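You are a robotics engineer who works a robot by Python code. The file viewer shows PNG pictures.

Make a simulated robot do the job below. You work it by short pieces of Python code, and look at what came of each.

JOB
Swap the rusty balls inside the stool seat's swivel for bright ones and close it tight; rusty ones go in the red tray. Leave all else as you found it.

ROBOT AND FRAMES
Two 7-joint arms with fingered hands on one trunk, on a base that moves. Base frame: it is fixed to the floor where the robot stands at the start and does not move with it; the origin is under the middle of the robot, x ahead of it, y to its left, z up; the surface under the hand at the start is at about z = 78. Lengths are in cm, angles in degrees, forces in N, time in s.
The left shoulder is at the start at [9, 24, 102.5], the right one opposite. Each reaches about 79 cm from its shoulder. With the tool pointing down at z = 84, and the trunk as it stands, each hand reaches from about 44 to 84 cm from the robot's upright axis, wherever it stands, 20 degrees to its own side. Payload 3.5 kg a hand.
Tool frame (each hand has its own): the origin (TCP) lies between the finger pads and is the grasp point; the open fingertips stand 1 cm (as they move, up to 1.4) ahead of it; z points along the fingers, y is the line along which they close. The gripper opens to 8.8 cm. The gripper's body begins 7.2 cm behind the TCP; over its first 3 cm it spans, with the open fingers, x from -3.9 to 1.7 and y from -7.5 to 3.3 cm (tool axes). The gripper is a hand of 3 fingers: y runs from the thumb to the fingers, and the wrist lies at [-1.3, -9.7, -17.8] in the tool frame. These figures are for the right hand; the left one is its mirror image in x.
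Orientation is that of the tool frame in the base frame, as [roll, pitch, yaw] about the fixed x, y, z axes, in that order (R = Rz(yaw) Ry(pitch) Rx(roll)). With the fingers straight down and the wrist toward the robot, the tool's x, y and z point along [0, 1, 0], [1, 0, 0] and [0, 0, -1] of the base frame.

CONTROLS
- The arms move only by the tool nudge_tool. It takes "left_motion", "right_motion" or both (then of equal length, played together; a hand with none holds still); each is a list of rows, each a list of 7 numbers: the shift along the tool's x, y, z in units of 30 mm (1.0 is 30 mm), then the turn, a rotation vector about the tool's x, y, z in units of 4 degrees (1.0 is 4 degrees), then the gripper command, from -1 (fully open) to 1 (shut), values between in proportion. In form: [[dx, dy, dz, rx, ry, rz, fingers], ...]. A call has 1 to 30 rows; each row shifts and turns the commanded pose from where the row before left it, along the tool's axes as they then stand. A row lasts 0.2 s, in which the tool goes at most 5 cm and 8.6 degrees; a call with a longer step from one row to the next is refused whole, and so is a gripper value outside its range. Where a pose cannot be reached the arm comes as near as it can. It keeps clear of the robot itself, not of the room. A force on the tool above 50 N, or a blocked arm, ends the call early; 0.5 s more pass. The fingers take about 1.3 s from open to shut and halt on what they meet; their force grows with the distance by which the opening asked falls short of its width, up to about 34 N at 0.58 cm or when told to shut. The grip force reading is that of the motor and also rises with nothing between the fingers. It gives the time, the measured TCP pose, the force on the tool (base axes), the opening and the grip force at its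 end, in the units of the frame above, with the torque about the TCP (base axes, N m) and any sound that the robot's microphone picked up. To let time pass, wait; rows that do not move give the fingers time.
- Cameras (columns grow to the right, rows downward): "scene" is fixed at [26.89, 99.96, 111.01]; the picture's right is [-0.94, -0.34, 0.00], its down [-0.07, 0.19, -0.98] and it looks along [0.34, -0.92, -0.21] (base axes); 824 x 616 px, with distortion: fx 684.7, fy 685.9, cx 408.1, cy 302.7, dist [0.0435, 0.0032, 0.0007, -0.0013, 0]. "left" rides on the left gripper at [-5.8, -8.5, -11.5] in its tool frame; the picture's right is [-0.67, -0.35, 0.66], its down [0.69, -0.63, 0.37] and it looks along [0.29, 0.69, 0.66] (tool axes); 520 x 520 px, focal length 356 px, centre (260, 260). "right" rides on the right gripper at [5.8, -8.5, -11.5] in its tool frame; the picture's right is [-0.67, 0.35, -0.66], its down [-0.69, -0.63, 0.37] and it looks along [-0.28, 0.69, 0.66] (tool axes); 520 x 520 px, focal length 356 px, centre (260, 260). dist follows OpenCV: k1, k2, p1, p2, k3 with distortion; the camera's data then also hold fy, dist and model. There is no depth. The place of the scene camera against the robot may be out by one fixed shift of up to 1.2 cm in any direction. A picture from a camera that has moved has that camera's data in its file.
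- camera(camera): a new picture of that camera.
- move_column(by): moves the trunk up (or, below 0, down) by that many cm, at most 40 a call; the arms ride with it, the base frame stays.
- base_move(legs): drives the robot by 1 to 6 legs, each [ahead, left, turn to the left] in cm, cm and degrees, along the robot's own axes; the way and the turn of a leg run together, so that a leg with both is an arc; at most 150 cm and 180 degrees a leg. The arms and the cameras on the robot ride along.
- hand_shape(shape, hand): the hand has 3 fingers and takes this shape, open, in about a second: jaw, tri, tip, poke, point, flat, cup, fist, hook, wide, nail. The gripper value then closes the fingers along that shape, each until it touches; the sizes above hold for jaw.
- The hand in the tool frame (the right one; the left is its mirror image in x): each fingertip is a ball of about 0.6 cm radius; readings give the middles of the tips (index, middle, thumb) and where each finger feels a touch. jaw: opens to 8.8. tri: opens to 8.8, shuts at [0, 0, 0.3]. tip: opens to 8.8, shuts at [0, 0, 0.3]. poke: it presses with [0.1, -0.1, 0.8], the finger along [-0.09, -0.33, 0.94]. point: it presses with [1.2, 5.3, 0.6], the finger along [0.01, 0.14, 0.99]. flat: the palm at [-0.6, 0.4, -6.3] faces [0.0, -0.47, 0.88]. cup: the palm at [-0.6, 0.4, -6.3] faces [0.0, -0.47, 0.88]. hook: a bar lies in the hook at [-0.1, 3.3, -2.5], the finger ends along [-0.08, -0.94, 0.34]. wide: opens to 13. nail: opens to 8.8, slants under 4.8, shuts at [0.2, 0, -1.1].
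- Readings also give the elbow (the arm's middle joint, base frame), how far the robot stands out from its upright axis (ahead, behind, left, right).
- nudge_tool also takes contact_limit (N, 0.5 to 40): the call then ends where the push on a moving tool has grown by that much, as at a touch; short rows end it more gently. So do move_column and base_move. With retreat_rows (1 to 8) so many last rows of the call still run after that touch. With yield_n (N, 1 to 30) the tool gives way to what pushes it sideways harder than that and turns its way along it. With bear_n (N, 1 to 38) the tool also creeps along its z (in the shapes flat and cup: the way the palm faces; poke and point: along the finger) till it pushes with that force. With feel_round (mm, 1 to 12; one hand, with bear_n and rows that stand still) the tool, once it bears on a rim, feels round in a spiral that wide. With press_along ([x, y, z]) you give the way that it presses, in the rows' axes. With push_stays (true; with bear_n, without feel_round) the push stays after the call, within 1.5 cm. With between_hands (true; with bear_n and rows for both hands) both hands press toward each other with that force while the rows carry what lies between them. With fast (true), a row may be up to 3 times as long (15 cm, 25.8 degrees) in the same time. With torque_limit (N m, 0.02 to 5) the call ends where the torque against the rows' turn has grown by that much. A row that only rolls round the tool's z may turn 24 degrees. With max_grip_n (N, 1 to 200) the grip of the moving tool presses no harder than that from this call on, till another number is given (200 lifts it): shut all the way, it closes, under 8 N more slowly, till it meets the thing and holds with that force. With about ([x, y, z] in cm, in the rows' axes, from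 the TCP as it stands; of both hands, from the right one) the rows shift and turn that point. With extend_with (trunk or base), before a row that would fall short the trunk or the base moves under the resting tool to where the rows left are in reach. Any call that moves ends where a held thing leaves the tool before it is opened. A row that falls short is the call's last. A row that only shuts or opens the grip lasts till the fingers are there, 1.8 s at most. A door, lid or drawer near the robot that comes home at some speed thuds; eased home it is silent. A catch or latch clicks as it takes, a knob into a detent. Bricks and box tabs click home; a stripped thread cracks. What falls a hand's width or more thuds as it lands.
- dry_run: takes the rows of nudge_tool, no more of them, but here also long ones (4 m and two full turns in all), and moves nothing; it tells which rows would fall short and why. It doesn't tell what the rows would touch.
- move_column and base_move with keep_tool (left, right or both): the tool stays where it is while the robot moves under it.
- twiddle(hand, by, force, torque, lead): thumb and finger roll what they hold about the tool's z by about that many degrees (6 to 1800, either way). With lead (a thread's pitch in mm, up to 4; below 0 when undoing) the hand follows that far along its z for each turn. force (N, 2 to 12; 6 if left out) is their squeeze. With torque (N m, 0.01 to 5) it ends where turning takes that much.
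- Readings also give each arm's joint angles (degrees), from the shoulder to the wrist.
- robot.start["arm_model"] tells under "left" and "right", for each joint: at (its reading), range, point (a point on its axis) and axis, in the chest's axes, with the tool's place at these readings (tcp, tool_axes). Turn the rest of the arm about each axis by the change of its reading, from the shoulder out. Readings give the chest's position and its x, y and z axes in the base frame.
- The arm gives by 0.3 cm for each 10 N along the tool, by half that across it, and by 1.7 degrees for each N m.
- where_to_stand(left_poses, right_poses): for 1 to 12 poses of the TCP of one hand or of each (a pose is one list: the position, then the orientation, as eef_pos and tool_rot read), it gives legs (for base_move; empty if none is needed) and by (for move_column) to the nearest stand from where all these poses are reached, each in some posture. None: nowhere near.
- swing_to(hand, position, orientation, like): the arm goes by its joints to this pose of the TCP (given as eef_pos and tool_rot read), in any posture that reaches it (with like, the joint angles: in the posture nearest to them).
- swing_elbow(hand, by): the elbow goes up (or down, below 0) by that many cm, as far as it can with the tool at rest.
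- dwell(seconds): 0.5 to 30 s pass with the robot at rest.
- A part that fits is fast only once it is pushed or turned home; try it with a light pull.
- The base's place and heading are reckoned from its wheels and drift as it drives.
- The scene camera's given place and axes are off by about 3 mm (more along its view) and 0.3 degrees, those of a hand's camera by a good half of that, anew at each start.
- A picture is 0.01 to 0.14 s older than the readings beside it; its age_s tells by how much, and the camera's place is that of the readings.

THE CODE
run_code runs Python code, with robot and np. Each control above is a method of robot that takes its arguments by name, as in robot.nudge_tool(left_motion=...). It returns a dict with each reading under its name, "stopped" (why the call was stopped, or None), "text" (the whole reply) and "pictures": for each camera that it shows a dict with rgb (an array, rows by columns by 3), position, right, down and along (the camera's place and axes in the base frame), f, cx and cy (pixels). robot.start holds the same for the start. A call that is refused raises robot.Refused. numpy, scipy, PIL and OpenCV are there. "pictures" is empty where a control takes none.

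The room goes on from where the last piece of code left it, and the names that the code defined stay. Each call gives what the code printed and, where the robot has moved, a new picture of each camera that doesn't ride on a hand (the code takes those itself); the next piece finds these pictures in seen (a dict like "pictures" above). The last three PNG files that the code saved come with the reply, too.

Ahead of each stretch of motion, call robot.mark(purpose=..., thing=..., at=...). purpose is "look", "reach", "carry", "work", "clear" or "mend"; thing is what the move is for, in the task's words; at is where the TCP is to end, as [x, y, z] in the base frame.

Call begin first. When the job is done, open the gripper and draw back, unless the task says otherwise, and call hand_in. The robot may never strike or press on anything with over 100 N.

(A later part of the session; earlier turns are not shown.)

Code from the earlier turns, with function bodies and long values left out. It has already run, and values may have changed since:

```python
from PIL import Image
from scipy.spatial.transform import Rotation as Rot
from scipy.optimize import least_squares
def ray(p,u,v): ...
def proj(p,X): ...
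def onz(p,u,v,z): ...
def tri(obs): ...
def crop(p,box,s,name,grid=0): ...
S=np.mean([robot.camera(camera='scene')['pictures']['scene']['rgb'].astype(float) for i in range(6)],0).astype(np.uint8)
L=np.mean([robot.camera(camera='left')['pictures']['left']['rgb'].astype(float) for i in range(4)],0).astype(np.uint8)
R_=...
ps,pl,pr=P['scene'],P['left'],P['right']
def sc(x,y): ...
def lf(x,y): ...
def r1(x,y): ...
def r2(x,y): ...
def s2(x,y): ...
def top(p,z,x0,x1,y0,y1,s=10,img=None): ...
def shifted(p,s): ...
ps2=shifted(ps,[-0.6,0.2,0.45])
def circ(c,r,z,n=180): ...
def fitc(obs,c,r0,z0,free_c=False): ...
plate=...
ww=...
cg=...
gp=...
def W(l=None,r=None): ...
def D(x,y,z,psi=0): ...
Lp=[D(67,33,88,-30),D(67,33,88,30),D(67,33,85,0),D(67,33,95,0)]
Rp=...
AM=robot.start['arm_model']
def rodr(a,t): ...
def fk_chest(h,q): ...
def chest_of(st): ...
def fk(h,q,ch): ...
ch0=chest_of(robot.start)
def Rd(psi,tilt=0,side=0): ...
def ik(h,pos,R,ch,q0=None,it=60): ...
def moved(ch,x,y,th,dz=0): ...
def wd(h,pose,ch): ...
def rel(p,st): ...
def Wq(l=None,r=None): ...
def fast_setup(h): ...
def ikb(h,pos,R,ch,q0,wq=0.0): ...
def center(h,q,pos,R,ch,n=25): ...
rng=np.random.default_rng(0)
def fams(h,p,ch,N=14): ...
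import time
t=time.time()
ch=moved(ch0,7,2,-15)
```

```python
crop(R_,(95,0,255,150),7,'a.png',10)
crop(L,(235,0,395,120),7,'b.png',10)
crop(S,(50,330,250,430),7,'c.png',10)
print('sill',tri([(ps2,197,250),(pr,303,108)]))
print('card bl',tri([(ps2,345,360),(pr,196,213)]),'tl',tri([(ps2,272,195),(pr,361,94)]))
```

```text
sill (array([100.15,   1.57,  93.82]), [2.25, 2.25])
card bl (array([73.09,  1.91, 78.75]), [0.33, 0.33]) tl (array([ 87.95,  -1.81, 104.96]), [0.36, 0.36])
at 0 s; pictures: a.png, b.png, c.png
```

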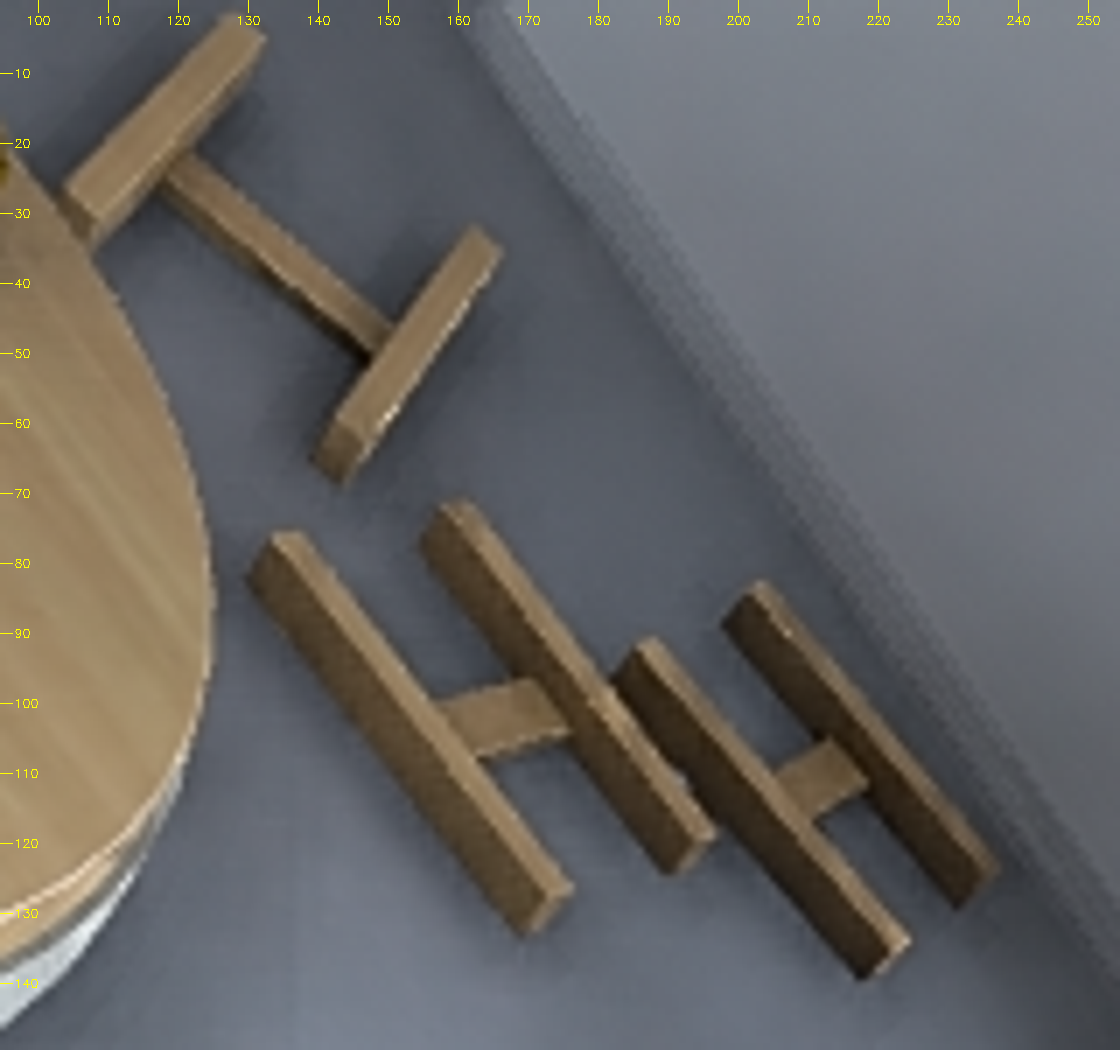

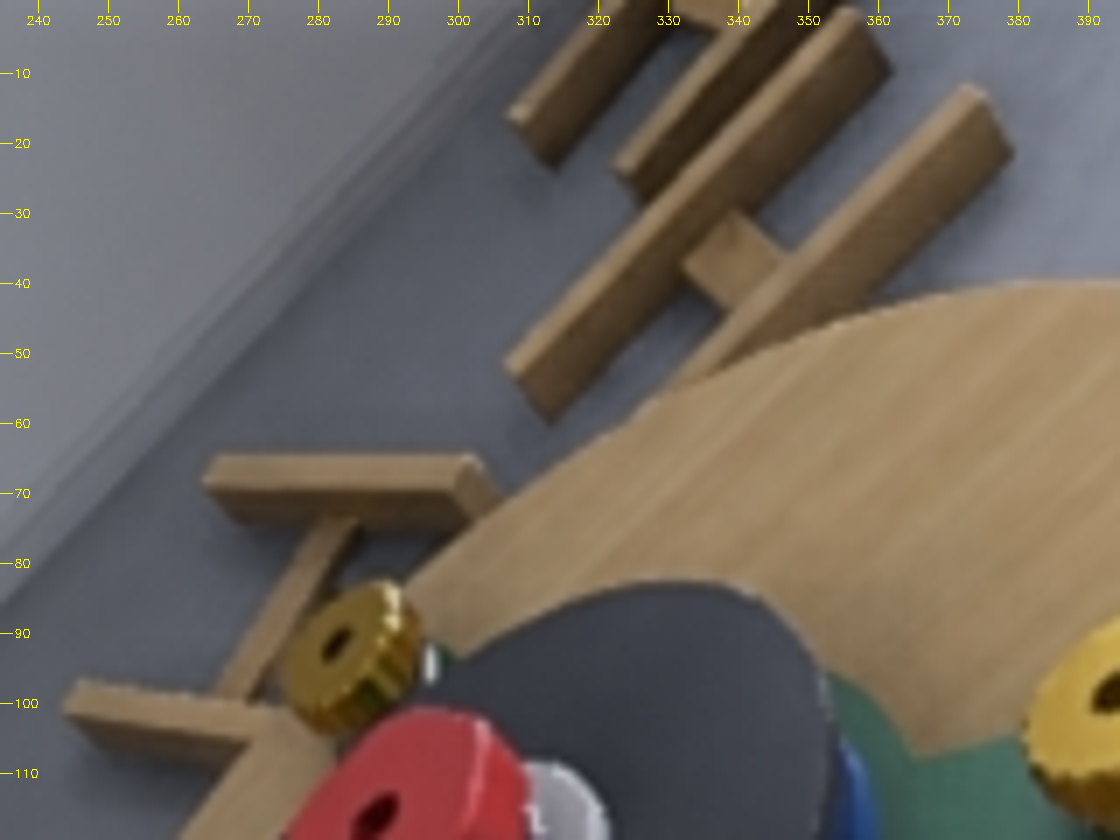

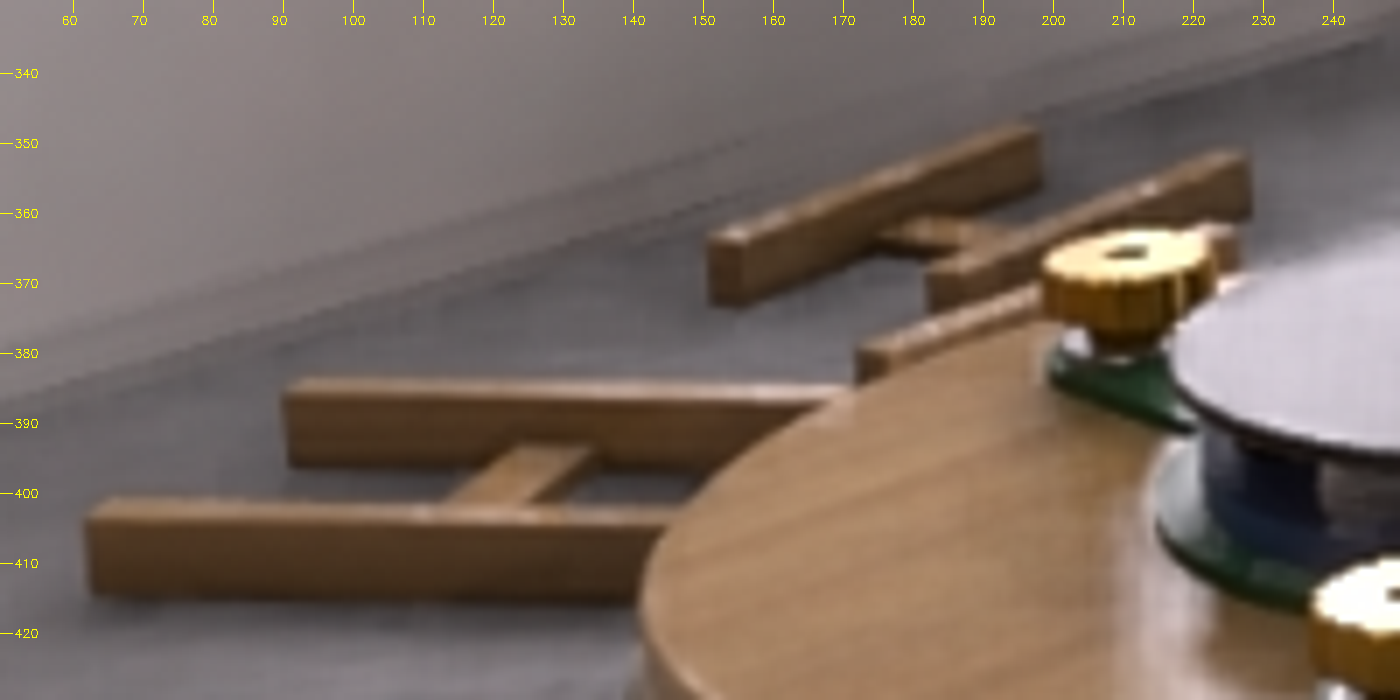

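```python
def a_(x,y): return (95+x/7-.5,y/7-.5)
def b_(x,y): return (235+x/7-.5,y/7-.5)
def c_(x,y): return (50+x/7-.5,330+y/7-.5)
def adj(p,x):
    q=dict(p);Rr=Rot.from_rotvec(np.radians(x[3:6])).as_matrix()
    q['position']=p['position']+x[:3]
    for k in('right','down','along'): q[k]=Rr@p[k]
    return q
OB={
'red':{'s':sc(720,149),'l':lf(375,397)},
'n1':{'s':sc(537,635),'l':lf(157,1062)},
'n2':{'s':sc(1410,262),'l':lf(1119,269),'r':r1(83,633)},
'n3':{'s':sc(208,249),'l':lf(337,225),'r':r1(597,107)},
'H1nR':{'l':b_(972,88),'r':a_(561,892)},
'H1nRb':{'l':b_(1016,152),'r':a_(527,940)},
'H1fR':{'l':b_(848,8),'r':a_(706,836),'s':c_(1215,226)},
'H1fL':{'l':b_(512,369),'r':a_(455,503),'s':c_(872,350)},
'H1fLb':{'l':b_(550,424),'r':a_(418,545)},
'H2nL':{'l':b_(623,168),'r':a_(645,641),'s':c_(941,271)},
'H2fL':{'l':b_(516,118),'r':a_(755,585),'s':c_(724,238)},
'H2fLb':{'l':b_(553,171),'r':a_(721,623),'s':c_(745,308)},
'H3Rf':{'l':b_(210,468),'r':a_(489,237),'s':c_(291,387)},
'H3Lf':{'l':b_(71,694),'r':a_(250,25),'s':c_(93,509)},
'H3Rn':{'l':b_(466,466),'r':a_(351,425)},
'b1':{'s':s2(1093,317),'r':r2(314,765)},'b2':{'s':s2(1162,277),'r':r2(453,941)},'b3':{'s':s2(1064,218),'r':r2(712,903)},
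'post1':{'s':s2(731,258),'r':r2(621,411)},'post4':{'s':s2(961,152),'r':r2(967,870)},
'bc1':{'s':s2(1148,403),'r':r2(88,763)},'bc2':{'s':s2(292,262),'r':r2(779,54)},
}
cams={'s':ps,'l':pl,'r':pr};names=list(OB)
X0=np.array([tri([(cams[c],*uv) for c,uv in OB[n].items()])[0] for n in names])
sig=np.r_[[.7]*3,[.25]*3,[.12]*3,[.15]*3,[.12]*3,[.15]*3]
def res(x):
    cs={c:adj(cams[c],x[6*i:6*i+6]) for i,c in enumerate('slr')};X=x[18:].reshape(-1,3);r=[x[:18]/sig]
    for n,Xi in zip(names,X):
        for c,uv in OB[n].items(): r.append((proj(cs[c],Xi)[0]-uv)/.4)
    Z=dict(zip(names,X[:,2]))
    for g in (['n1','n2','n3'],['H1nR','H1fR','H1fL','H2nL','H2fL','H3Rf','H3Lf','H3Rn'],['H1nRb','H1fLb','H2fLb'],['b1','b2','b3'],['bc1','bc2'],['post1','post4']):
        z=np.array([Z[k] for k in g]);r.append((z-z.mean())/.03)
    r.append([(Z['H1nRb']-78)/.3])
    return np.concatenate(r)
s=least_squares(res,np.r_[np.zeros(18),X0.ravel()],loss='soft_l1')
print(s.x[:18].reshape(3,6),np.sqrt(np.mean(s.fun**2)))
XB=dict(zip(names,s.x[18:].reshape(-1,3)))
for n in names: print(n,XB[n])
cs={c:adj(cams[c],s.x[6*i:6*i+6]) for i,c in enumerate('slr')};scene_adj=s.x[:6].copy()
C=XB['red'];print('bolt r',[np.linalg.norm((XB[k]-C)[:2]) for k in('n1','n2','n3')])
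def sw_(o): return [(cs['s'] if p is ps2 else cs['l'],u,v) for p,u,v in o]
print('plate top',fitc(sw_(plate),C,6.7,86),fitc(sw_(plate),C,6.7,86,True))
print('white',fitc(sw_(ww),C,2.7,86.5),'cage',fitc(sw_(cg),C,6,84),'green',fitc(sw_(gp),C,7,83))
```

```text
[[-0.36 -0.06 -0.41 -0.07 -0.02 -0.15]
 [-0.08  0.01 -0.    0.11  0.11  0.04]
 [ 0.1  -0.01  0.   -0.04 -0.07 -0.08]] 0.464880451968646
red [67.35 32.99 88.53]
n1 [63.99 43.29 85.25]
n2 [60.05 24.96 85.25]
n3 [77.93 30.74 85.25]
H1nR [82.74 13.88 79.61]
H1nRb [82.42 13.82 78.07]
H1fR [88.79 12.93 79.61]
H1fL [90.21 22.67 79.61]
H1fLb [89.91 22.78 78.08]
H2nL [92.41 17.63 79.6 ]
H2fL [98.33 17.37 79.62]
H2fLb [97.95 17.41 78.1 ]
H3Rf [99.61 28.29 79.6 ]
H3Lf [97.61 35.02 79.6 ]
H3Rn [88.87 25.08 79.62]
b1 [ 42.34 -10.55  80.2 ]
b2 [ 41.12 -15.47  80.2 ]
b3 [ 44.88 -21.45  80.2 ]
post1 [ 53.14 -13.18  80.24]
post4 [ 49.38 -28.82  80.24]
bc1 [40.27 -6.65 79.04]
bc2 [ 66.57 -12.94  79.03]
bolt r [np.float64(10.82950225744811), np.float64(10.857676374902626), np.float64(10.813422769293476)]
plate top (array([ 6.53, 85.77]), np.float64(0.291835214844375)) (array([ 6.52, 85.83, 67.2 , 33.08]), np.float64(0.3145438959438618))
white (array([ 2.74, 86.22]), np.float64(0.16467035312794698)) cage (array([ 6.16, 84.08]), np.float64(0.1730550853172126)) green (array([ 6.99, 83.36]), np.float64(0.12945671180088514))
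at 0 s; pictures: none, as the robot has not moved
```

```python
C=np.array([67.3,33.0,88.53])
def ring_hit(p,u,v,r=4.8):
    o,d=ray(p,u,v);a=d[:2]@d[:2];b=2*(o-C)[:2]@d[:2];c=((o-C)[:2]**2).sum()-r*r
    D_=b*b-4*a*c;t=(-b-np.sqrt(max(D_,0)))/2/a;X=o+t*d;return X,np.degrees(np.arctan2(X[1]-C[1],X[0]-C[0])).round()
for nm,uv in [('brown',(306.5,394)),('bright',(277.5,398)),('bright',(246.5,397.5)),('brown?',(232,389))]: print(nm,ring_hit(cs['s'],*uv),onz(cs['s'],*uv,84.3))
print('R brown',onz(cs['r'],32,61,84.2)-C,'L brown',onz(cs['l'],325,164,84.2)-C,'L bright',onz(cs['l'],348,131,84.3)-C)
g=(255*(S/255.)**0.55).astype(np.uint8);crop(g,(205,370,345,425),11,'a.png',10)
rg=np.array(AM['right']['range'])
def marg(h,q):
    rg=np.array(AM[h]['range']);return np.minimum(q-rg[:,0],rg[:,1]-q).min()
for st in [(12,30,-8),(12,34,-10),(10,38,-13),(14,36,-13),(11,33,0),(8,33,5)]:
    ch=moved(ch0,*st);print('STAND',st,'edge',round(37.8-(.974*st[0]-.225*st[1]),1))
    q=np.array([80,30,-50,90,80,-85,75.])
    for nm,p in [('far',D(72,34,85,20)),('mid',D(65,28,85,50)),('near',D(63,35,85,0)),('tray',D(58,5,82,10)),('b1',D(42.3,-10.5,80.5,10)),('b2',D(41,-15.5,80.5,0)),('b3',D(45,-21.5,80.5,-10)),('b4',D(38.7,-25.3,80.5,-10))]:
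        q,e=ikb('right',p[:3],Rd(p[5]-90),ch,q);q=center('right',q,p[:3],Rd(p[5]-90),ch,12)
        print(' R',nm,p[5]-90,int(wd('right',p,ch)),q.round(),round(e,2),'elb',fk('right',q,ch)[2][3].round(),Wq(None,[rel(p,st)]))
```

```text
brown (array([62.66, 34.22, 84.5 ]), np.float64(165.0)) [62.94 33.7  84.3 ]
bright (array([64.72, 37.05, 84.74]), np.float64(123.0)) [65.37 35.98 84.3 ]
bright (array([68.26, 37.7 , 84.6 ]), np.float64(79.0)) [68.73 36.99 84.3 ]
brown? (array([71.38, 35.86, 84.63]), np.float64(35.0)) [71.95 35.05 84.3 ]
R brown [-1.25 -5.29 -4.33] L brown [-5.26  0.91 -4.33] L bright [-4.37 -3.25 -4.23]
STAND (12, 30, -8) edge 32.9
 R far 20 49 [100.  20. -67.  79.  78. -85.  78.] 0.0 elb [ 51.   4. 101.] legs: [] by: -10.0
 R mid 50 41 [ 90.  38. -61. 101.  89. -77.  46.] 0.66 elb [48. -6. 99.] legs: [] by: 0.0
 R near 0 43 [ 112.   21.  -81.   97.   89. -102.  127.] 0.11 elb [ 51.   5. 106.] legs: [] by: 0.0
 R tray 10 29 [ 62.  74. -45. 133.  77. -86.  82.] 0.1 elb [ 33. -22.  98.] legs: [] by: 0.0
 R b1 10 23 [-25.  67.  36. 142.  89. -72.  35.] 0.0 elb [  6. -22.  95.] legs: [] by: 0.0
 R b2 0 25 [-24.  57.  42. 139.  91. -82.  35.] 0.0 elb [  4. -20.  91.] legs: [] by: 0.0
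 R b3 -10 31 [-16.  62.  38. 127.  88. -82.  41.] 0.0 elb [  7. -21.  92.] legs: [] by: 0.0
 R b4 -10 32 [-20.  50.  51. 125.  96. -91.  27.] 0.03 elb [  3. -17.  88.] legs: [] by: 0.0
STAND (12, 34, -10) edge 33.8
 R far 20 48 [ 98.  24. -66.  82.  79. -84.  75.] 0.04 elb [ 50.   4. 100.] legs: [] by: -10.0
 R mid 50 41 [ 88.  41. -59. 102.  91. -76.  40.] 0.0 elb [46. -5. 98.] legs: [] by: 0.0
 R near 0 41 [ 109.   25.  -80.  101.   87. -101.  125.] 0.0 elb [ 50.   5. 106.] legs: [] by: 0.0
 R tray 10 30 [ 78.  84. -66. 130.  74. -67.  76.] 0.0 elb [ 30. -20. 105.] legs: [] by: 0.0
 R b1 10 27 [ 51. 130. -71. 138.  73. -10.  32.] 0.62 elb [ 13. -16. 118.] legs: [] by: 0.0
 R b2 0 29 [ 52. 133. -77. 134.  73.  -7.  34.] 0.06 elb [ 12. -16. 119.] legs: [] by: 0.0
 R b3 -10 34 [ 53. 126. -73. 121.  87. -15.  33.] 0.46 elb [ 13. -18. 117.] legs: [] by: 0.0
 R b4 -10 36 [  78.  134. -102.  118.  121.  -17.  -12.] 0.0 elb [  8. -16. 116.] legs: [] by: 0.0
STAND (10, 38, -13) edge 36.6
 R far 20 50 [ 97.  23. -63.  76.  79. -81.  65.] 0.08 elb [ 46.   7. 100.] legs: [] by: -10.0
 R mid 50 44 [ 86.  39. -55.  95.  95. -78.  30.] 0.0 elb [42. -2. 97.] legs: [] by: 0.0
 R near 0 42 [106.  27. -76.  99.  84. -99. 115.] 0.04 elb [ 46.   6. 104.] legs: [] by: 0.0
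 R tray 10 34 [ 81.  81. -68. 121.  79. -61.  63.] 0.0 elb [ 27. -16. 105.] legs: [] by: 0.0
 R b1 10 32 [ 58. 122. -71. 128. 103. -19.   5.] 0.0 elb [ 10. -15. 115.] legs: [] by: 0.0
 R b2 0 34 [ 62. 124. -79. 123. 105. -17.   6.] 0.13 elb [  8. -14. 115.] legs: [] by: 0.0
 R b3 -10 39 [ 55. 117. -69. 109. 105. -23.  15.] 0.35 elb [ 11. -16. 113.] legs: [] by: 0.0
 R b4 -10 40 [  82.  124. -100.  107.  128.  -23.  -16.] 1.93 elb [  7. -14. 114.] legs: [] by: 0.0
STAND (14, 36, -13) edge 32.3
 R far 20 47 [ 98.  24. -66.  86.  79. -84.  76.] 0.0 elb [ 50.   4. 100.] legs: [] by: 0.0
 R mid 50 40 [ 88.  41. -60. 105.  92. -75.  40.] 0.0 elb [46. -5. 99.] legs: [] by: 0.0
 R near 0 40 [ 111.   26.  -81.  106.   87. -101.  126.] 0.01 elb [ 50.   5. 106.] legs: [] by: 0.0
 R tray 10 30 [ 68.  82. -54. 130.  77. -70.  70.] 0.15 elb [ 29. -19. 102.] legs: [] by: 0.0
 R b1 10 28 [-19.  66.  35. 133.  98. -75.  21.] 0.14 elb [  5. -16.  94.] legs: [] by: 0.0
 R b2 0 30 [-18.  60.  40. 128.  98. -82.  23.] 0.02 elb [  4. -14.  91.] legs: [] by: 0.0
 R b3 -10 36 [ -9.  66.  34. 115.  93. -79.  29.] 0.0 elb [  8. -16.  92.] legs: [] by: 0.0
 R b4 -10 37 [-14.  56.  47. 113. 100. -88.  17.] 0.0 elb [  4. -13.  89.] legs: [] by: 0.0
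STAND (11, 33, 0) edge 34.5
 R far 20 45 [ 95.  37. -65.  92.  79. -87.  82.] 0.0 elb [ 52.   3. 101.] legs: [] by: 0.0
 R mid 50 38 [ 85.  55. -58. 111.  90. -74.  46.] 0.0 elb [ 48.  -7. 100.] legs: [] by: 0.0
 R near 0 38 [ 107.   37.  -81.  109.   89. -105.  132.] 0.0 elb [ 53.   5. 106.] legs: [] by: 0.0
 R tray 10 27 [ 65.  99. -58. 137.  71. -61.  79.] 0.0 elb [ 31. -19. 108.] legs: [] by: 0.0
 R b1 10 26 [ 57. 142. -90. 141.  55.  -0.  41.] 0.0 elb [ 15. -14. 121.] legs: [] by: 0.0
 R b2 0 28 [ 46. 143. -89. 135.  81.   9.  17.] 0.26 elb [ 17. -13. 123.] legs: [] by: 0.0
 R b3 -10 34 [ 47. 137. -85. 123.  57.   2.  56.] 0.32 elb [ 18. -15. 121.] legs: [] by: 0.0
 R b4 -10 36 [ 29. 141. -87. 119.  63.  27.  37.] 0.13 elb [ 21. -13. 123.] legs: [] by: 0.0
STAND (8, 33, 5) edge 37.4
 R far 20 45 [ 92.  43. -63.  91.  79. -86.  79.] 0.03 elb [ 51.   3. 100.] legs: [] by: 0.0
 R mid 50 39 [ 82.  60. -56. 109.  92. -72.  43.] 0.0 elb [ 47.  -6. 100.] legs: [] by: 0.0
 R near 0 38 [ 106.   44.  -81.  109.   88. -103.  129.] 0.0 elb [ 52.   5. 107.] legs: [] by: 0.0
 R tray 10 28 [ 93. 106. -92. 134.  67. -52.  79.] 0.0 elb [ 31. -17. 111.] legs: [] by: 0.0
 R b1 10 27 [ 48. 143. -88. 138.  77.   7.  19.] 0.8 elb [ 17. -12. 122.] legs: [] by: 0.0
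 R b2 0 30 [ 38. 144. -87. 132.  80.  17.  19.] 0.16 elb [ 19. -11. 124.] legs: [] by: 0.0
 R b3 -10 35 [ 43. 138. -86. 120.  66.   7.  48.] 0.36 elb [ 20. -13. 121.] legs: [] by: 0.0
 R b4 -10 37 [ 20. 141. -87. 116.  67.  35.  34.] 0.03 elb [ 24. -12. 123.] legs: [] by: 0.0
at 0 s; pictures: scene, a.png
```

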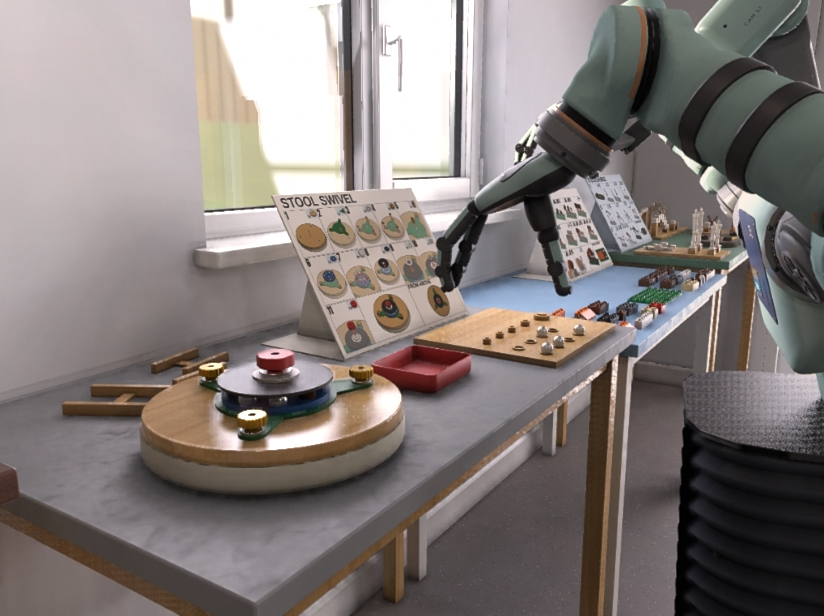

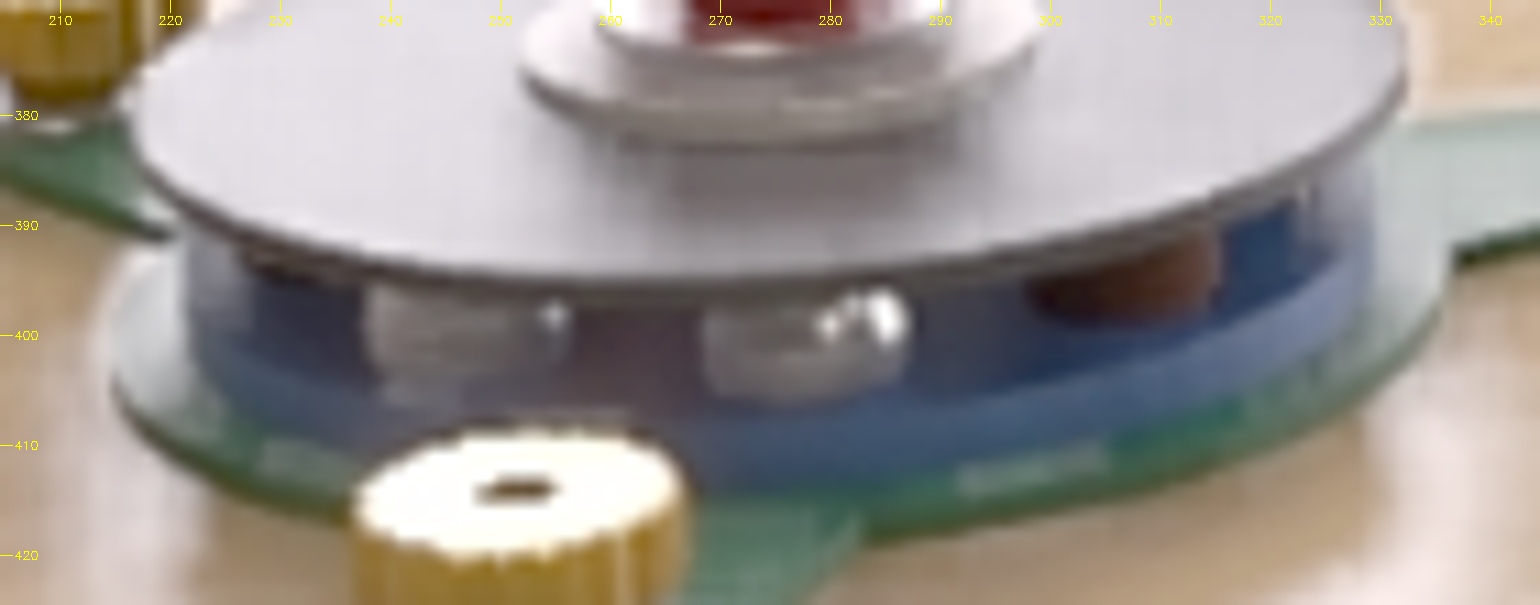

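```python
from scipy.spatial.transform import Slerp
from scipy.ndimage import gaussian_filter1d
ST=dict(robot.start)
def upd(r,show=None):
    for k,v in r.items():
        if k not in('pictures',): ST[k]=v
    if show:
        print('t',r.get('time'),'stopped:',r.get('stopped'))
        for h in show.split():
            print(' ',h,ST[h+'_eef_pos'],ST[h+'_tool_rot'],'F',ST[h+'_wrist_force'],'T',ST[h+'_ft_torque'],'gap',ST[h+'_finger_gap'],'grip',ST[h+'_grasp_force'],'\n     tips',ST[h+'_fingertips'],'q',ST[h+'_joint angles'],'elb',ST[h+'_elbow'])
        known=('time','left_','right_','trunk','robot x','stands','chest')
        for ln in r['text'].split('\n'):
            if not ln.startswith(known) or 'touch' in ln: print('  >',ln)
    return r
def pose(h): return np.array(ST[h+'_eef_pos'],float),Rot.from_euler('xyz',ST[h+'_tool_rot'],degrees=True).as_matrix()
def snap(c,n=3):
    ps_=[robot.camera(camera=c)['pictures'][c] for i in range(n)]
    p=dict(ps_[-1]);p['rgb']=np.mean([q['rgb'].astype(float) for q in ps_],0).round().astype(np.uint8);return p
print('b4',onz(cs['s'],*s2(1285,207),80.2))
print('tray',[onz(cs['r'],*uv,81).round(1) for uv in [(66,219),(128,191),(189,265),(133,306)]])
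robot.mark(purpose='reach',thing="the stool seat's swivel",at=[61,66.7,99.7])
r=upd(robot.base_move(legs=[[9.85,37.4,-13]]),'left right')
print(ST['robot x, y, heading'],ST['chest position'],ST['chest axes'])
pL1=snap('left');pR1=snap('right')
crop(pL1,(0,0,520,520),2,'a.png',50);crop(pR1,(0,0,520,520),2,'b.png',50)
```

```text
b4 [ 38.79 -25.1   80.2 ]
tray [array([55.4, 12.4, 81. ]), array([64.6, 10.6, 81. ]), array([62.5, -1.9, 81. ]), array([52.5,  0.4, 81. ])]
t 2.5 stopped: None
  left [61.12, 67.72, 99.82] [-180.0, -0.1, 77.1] F [-0.4, -0.8, 0.8] T [-0.01, 0.01, -0.02] gap 8.78 grip 0.0 
     tips [[-0.43, 4.88, 0.24], [0.87, 4.94, 0.29], [0.03, -4.96, 0.08]] q [-19.7, 85.5, 71.0, 128.8, 125.2, -104.7, 64.7] elb [33.34, 88.08, 103.72]
  right [53.87, 28.04, 108.72] [-180.0, -0.1, 77.2] F [0.1, 0.6, -0.2] T [0.0, -0.02, 0.04] gap 8.77 grip 0.2 
     tips [[0.41, 4.93, 0.18], [-0.94, 5.08, 0.37], [-0.02, -4.99, 0.12]] q [146.1, 50.5, -75.0, 116.5, -119.1, 114.5, -119.5] elb [39.9, 0.41, 125.78]
[14.25, 37.08, -12.9] [20.25, 35.66, 103.23] [[0.9326, -0.2115, -0.2925], [0.2213, 0.9752, 0.0005], [0.2851, -0.0652, 0.9563]]
at 3 s; pictures: scene, a.png, b.png
```

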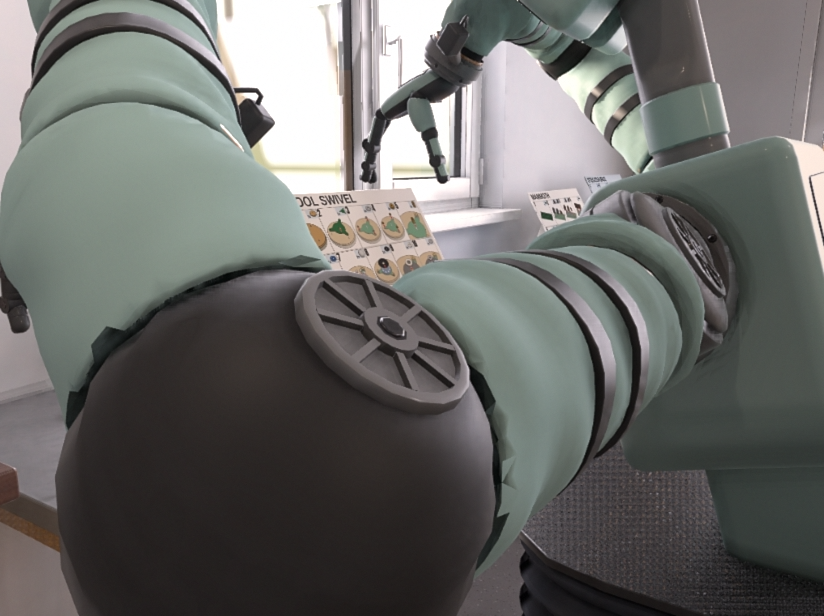

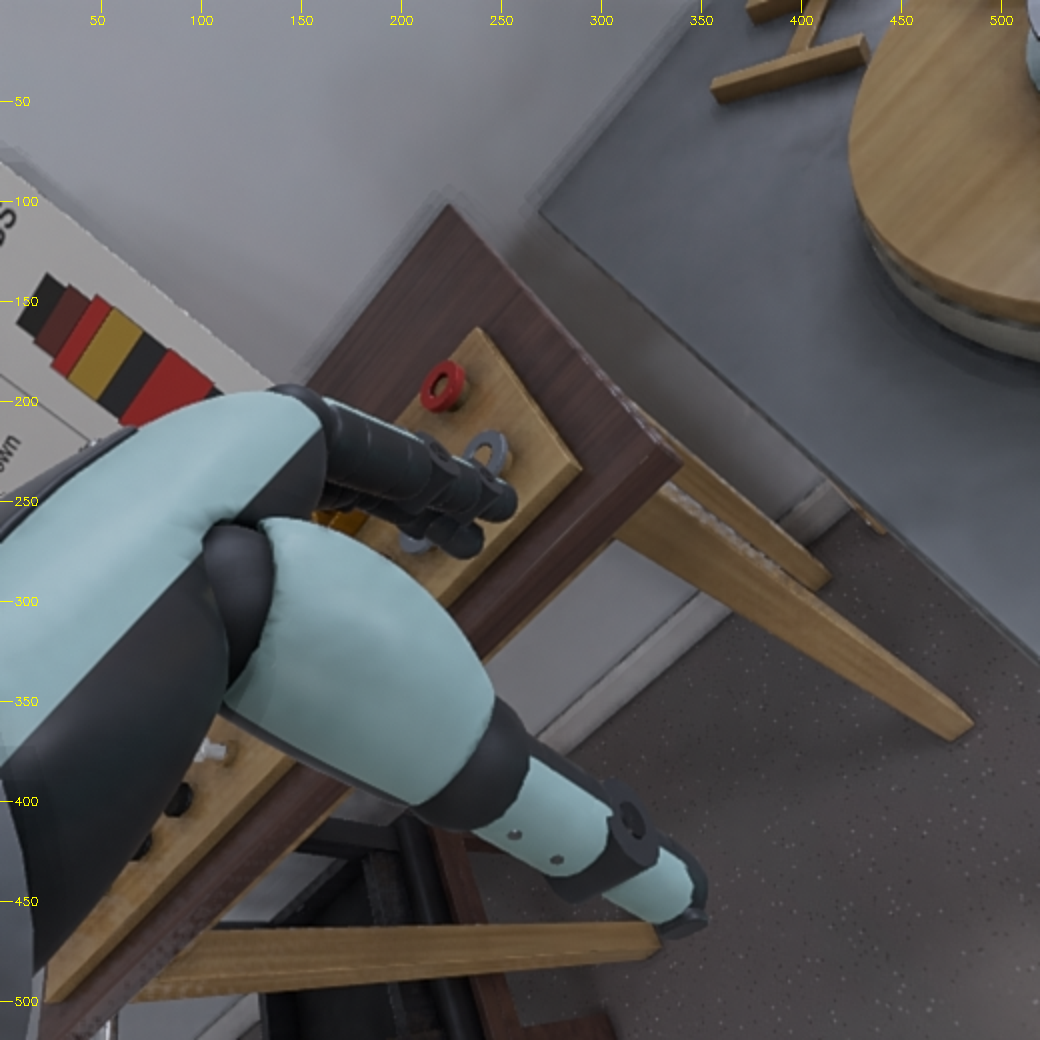

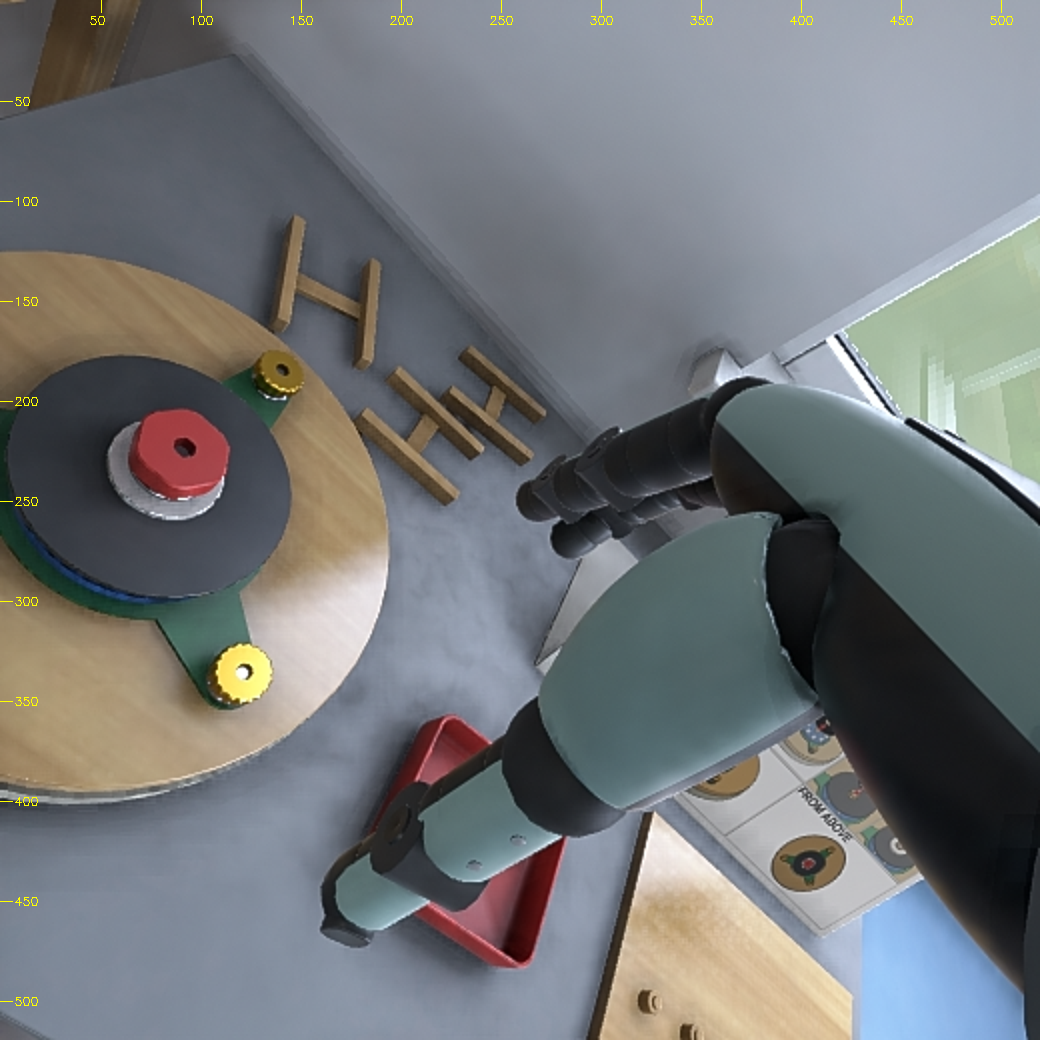

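```python
crop(pR1,(0,150,200,370),6,'a.png',10)
print({k:v for k,v in pR1.items() if k!='rgb'})
for n in ['red','n2','n3','H1fL','H3Lf']: print(n,proj(pR1,XB[n]))
ch=chest_of(ST)
for nm,h,p in [('Lnut','left',D(67.3,33,88,-30)),('Lnut','left',D(67.3,33,88,-60)),('Lnut','left',D(67.3,33,88,0)),('Lhold','left',D(66,51.5,89,-50)),('Rpark','right',D(58,12,89,50)),('Rpark','right',D(58,12,89,35))]:
    print(nm,p,int(wd(h,p,ch)))
    for q in fams(h,p,ch,10): print('   ',q.round(),'elbow',fk(h,q,ch)[2][3].round())
```

```text
{'position': array([ 46.92,  35.58, 120.29]), 'right': array([ 0.19, -0.73,  0.66]), 'down': array([-0.77, -0.53, -0.36]), 'along': array([ 0.61, -0.43, -0.66]), 'f': 355.5, 'cx': 260.0, 'cy': 260.0, 'age_s': 0.031}
red [[105.97 232.29]]
n2 [[133.93 342.81]]
n3 [[151.71 192.4 ]]
H1fL [[206.2  190.76]]
H3Lf [[159.06 115.31]]
Lnut [67.3, 33, 88, 180, 0, 60] 36
    [ 58. -18.   7. 120.  89. 165.  91.] elbow [45. 41. 81.]
Lnut [67.3, 33, 88, 180, 0, 30] 38
    [ 87.  62. -57. 117.  95. -75.  50.] elbow [ 58.  70. 102.]
Lnut [67.3, 33, 88, 180, 0, 90] 37
    [  57.  -21.   -0.  117.   28. -157.   76.] elbow [43. 40. 82.]
    [ 57. -20.  -1. 117.  72. 159. 119.] elbow [43. 40. 81.]
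    [ 111.   53.  -83.  119.   97. -107.  139.] elbow [ 60.  63. 110.]
Lhold [66, 51.5, 89, 180, 0, 40] 32
    [ 135.  -14.  122.  130.  -24. -124.  -79.] elbow [ 49.  34. 112.]
    [  38.   65.    3.  128. -136.  104.  159.] elbow [47. 80. 92.]
Rpark [58, 12, 89, 180, 0, 140] 33
    [152. -18. 143. 122.  69. 113.  14.] elbow [ 43.  29. 116.]
    [-45. 139.  61. 115. 132. -36.  -7.] elbow [ 31. -12. 117.]
    [ 89.  81. -63. 123. 113. -61.  17.] elbow [ 32. -16. 107.]
Rpark [58, 12, 89, 180, 0, 125] 30
    [ 73.  75. -43. 128. 101. -77.  45.] elbow [ 33. -16. 102.]
    [106.  84. -84. 129.  98. -53.  41.] elbow [ 32. -16. 111.]
    [-40. 139.  57. 120. 109. -34.  27.] elbow [ 30. -11. 118.]
at 3 s; pictures: a.png
```

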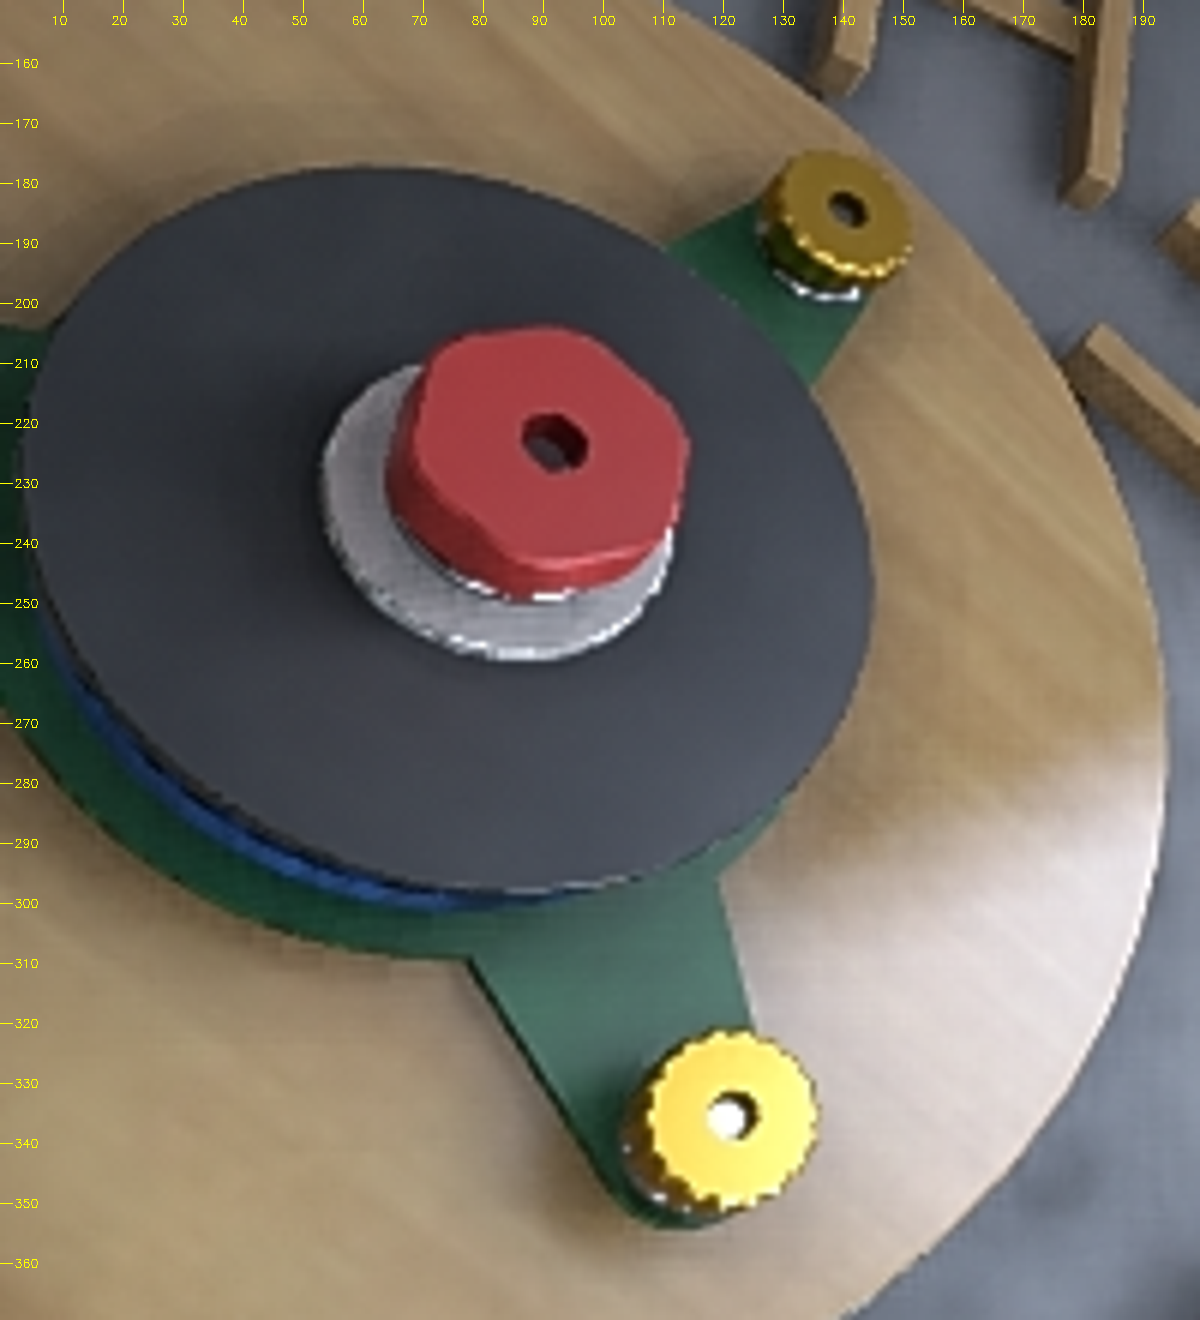

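```python
def z6(x,y): return (x/6-.5,150+y/6-.5)
new={'red':onz(pR1,*z6(555,442),88.53),'n2':onz(pR1,*z6(732,1116),85.25),'n3':onz(pR1,*z6(847,210),85.25)}
for k in new: print(k,new[k],new[k]-XB[k])
C=new['red'].copy()
def swing_sim(h,q0,q1,ch):
    for s_ in np.linspace(0,1,11):
        p,Rr,pts,_=fk(h,q0+(q1-q0)*s_,ch)
        sx=1 if h=='right' else -1
        print(round(s_,1),'tcp',p.round(1),'fing',(p+Rr@[0,5,0]).round(),'thumb',(p+Rr@[0,-5,0]).round(),'cam',(p+Rr@[5.8*sx,-8.5,-11.5]).round(),'elb',pts[3].round())
q0=np.array(ST['right_joint angles'])
for z in(91,):
    q1,e=ikb('right',[58,13,z],Rd(45),ch,[80,78,-55,125,108,-68,28]);print(q1,e)
    swing_sim('right',q0,q1,ch)
Image.fromarray(top(pR1,88.53,C[0]-8,C[0]+8,C[1]-8,C[1]+8,60)).save('a.png')
```

```text
red [67.4  34.47 88.53] [0.04 1.48 0.  ]
n2 [60.16 26.4  85.25] [0.11 1.45 0.  ]
n3 [77.93 32.31 85.25] [ 0.    1.57 -0.  ]
[ 83.81  77.86 -52.   124.81 110.83 -70.03  30.3 ] 1.6908597744033546e-07
0.0 tcp [ 53.4  28.  108.9] fing [ 58.  27. 109.] thumb [ 49.  29. 109.] cam [ 46.  36. 120.] elb [ 40.   0. 126.]
0.1 tcp [ 49.8  31.7 106.4] fing [ 54.  31. 105.] thumb [ 45.  33. 108.] cam [ 47.  35. 121.] elb [ 41.  -2. 123.]
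0.2 tcp [ 46.2  35.6 107.6] fing [ 50.  35. 104.] thumb [ 43.  36. 111.] cam [ 49.  33. 123.] elb [ 41.  -4. 121.]
0.3 tcp [ 44.9  38.4 112.1] fing [ 47.  39. 107.] thumb [ 43.  38. 117.] cam [ 52.  31. 123.] elb [ 41.  -6. 119.]
0.4 tcp [ 47.5  38.9 117.7] fing [ 47.  41. 113.] thumb [ 48.  37. 122.] cam [ 56.  27. 122.] elb [ 41.  -8. 116.]
0.5 tcp [ 53.5  36.6 121.2] fing [ 52.  40. 118.] thumb [ 55.  34. 125.] cam [ 59.  22. 119.] elb [ 40. -10. 114.]
0.6 tcp [ 60.9  32.  120.5] fing [ 59.  36. 119.] thumb [ 63.  28. 122.] cam [ 60.  18. 113.] elb [ 39. -11. 112.]
0.7 tcp [ 66.6  26.3 115.1] fing [ 65.  31. 116.] thumb [ 68.  21. 115.] cam [ 58.  15. 108.] elb [ 38. -13. 110.]
0.8 tcp [ 68.3  20.6 106.5] fing [ 69.  25. 108.] thumb [ 68.  16. 105.] cam [ 55.  13. 105.] elb [ 37. -14. 108.]
0.9 tcp [65.  16.1 97.6] fing [67. 20. 99.] thumb [63. 12. 96.] cam [ 51.  12. 103.] elb [ 35. -15. 107.]
1.0 tcp [58. 13. 91.] fing [62. 17. 91.] thumb [54.  9. 91.] cam [ 48.  11. 103.] elb [ 33. -16. 105.]
at 3 s; pictures: a.png
```

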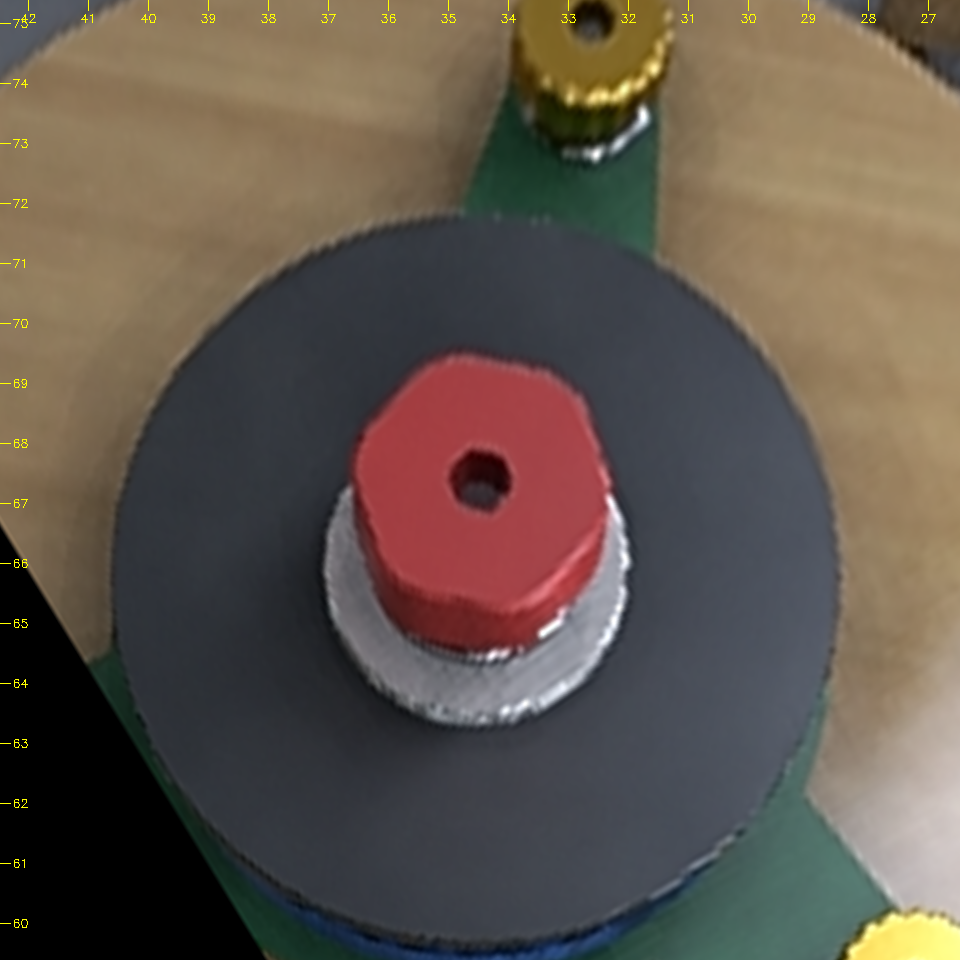

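```python
DY=np.array([0.05,1.5,0])
robot.mark(purpose='reach',thing='rusty balls (right hand to its place beside the swivel)',at=[58,14,90])
r=upd(robot.swing_to(hand='right',position=[58,14,90],orientation=[180,0,135],like=[84,78,-52,125,110,-70,30]),'right left')
print(ST['chest position'])
pR2=snap('right')
crop(pR2,(0,0,520,520),2,'b.png',50)
```

```text
t 7.1 stopped: None
  right [58.01, 14.06, 90.0] [179.8, 0.0, 135.0] F [0.3, -0.7, 0.3] T [0.0, 0.01, 0.02] gap 8.8 grip 0.1 
     tips [[0.41, 4.93, 0.18], [-0.94, 5.08, 0.37], [-0.02, -4.99, 0.12]] q [83.0, 77.0, -52.8, 126.5, 107.6, -68.7, 32.3] elb [33.69, -15.76, 105.26]
  left [61.29, 67.96, 99.77] [-179.8, 0.2, 77.2] F [-0.1, 0.5, 0.4] T [0.01, 0.01, -0.02] gap 8.78 grip 0.1 
     tips [[-0.43, 4.88, 0.24], [0.87, 4.94, 0.29], [0.03, -4.96, 0.08]] q [-19.6, 85.3, 70.3, 128.8, 124.6, -104.2, 64.2] elb [33.3, 88.33, 103.57]
[20.37, 35.75, 103.42]
at 7 s; pictures: scene, b.png
```

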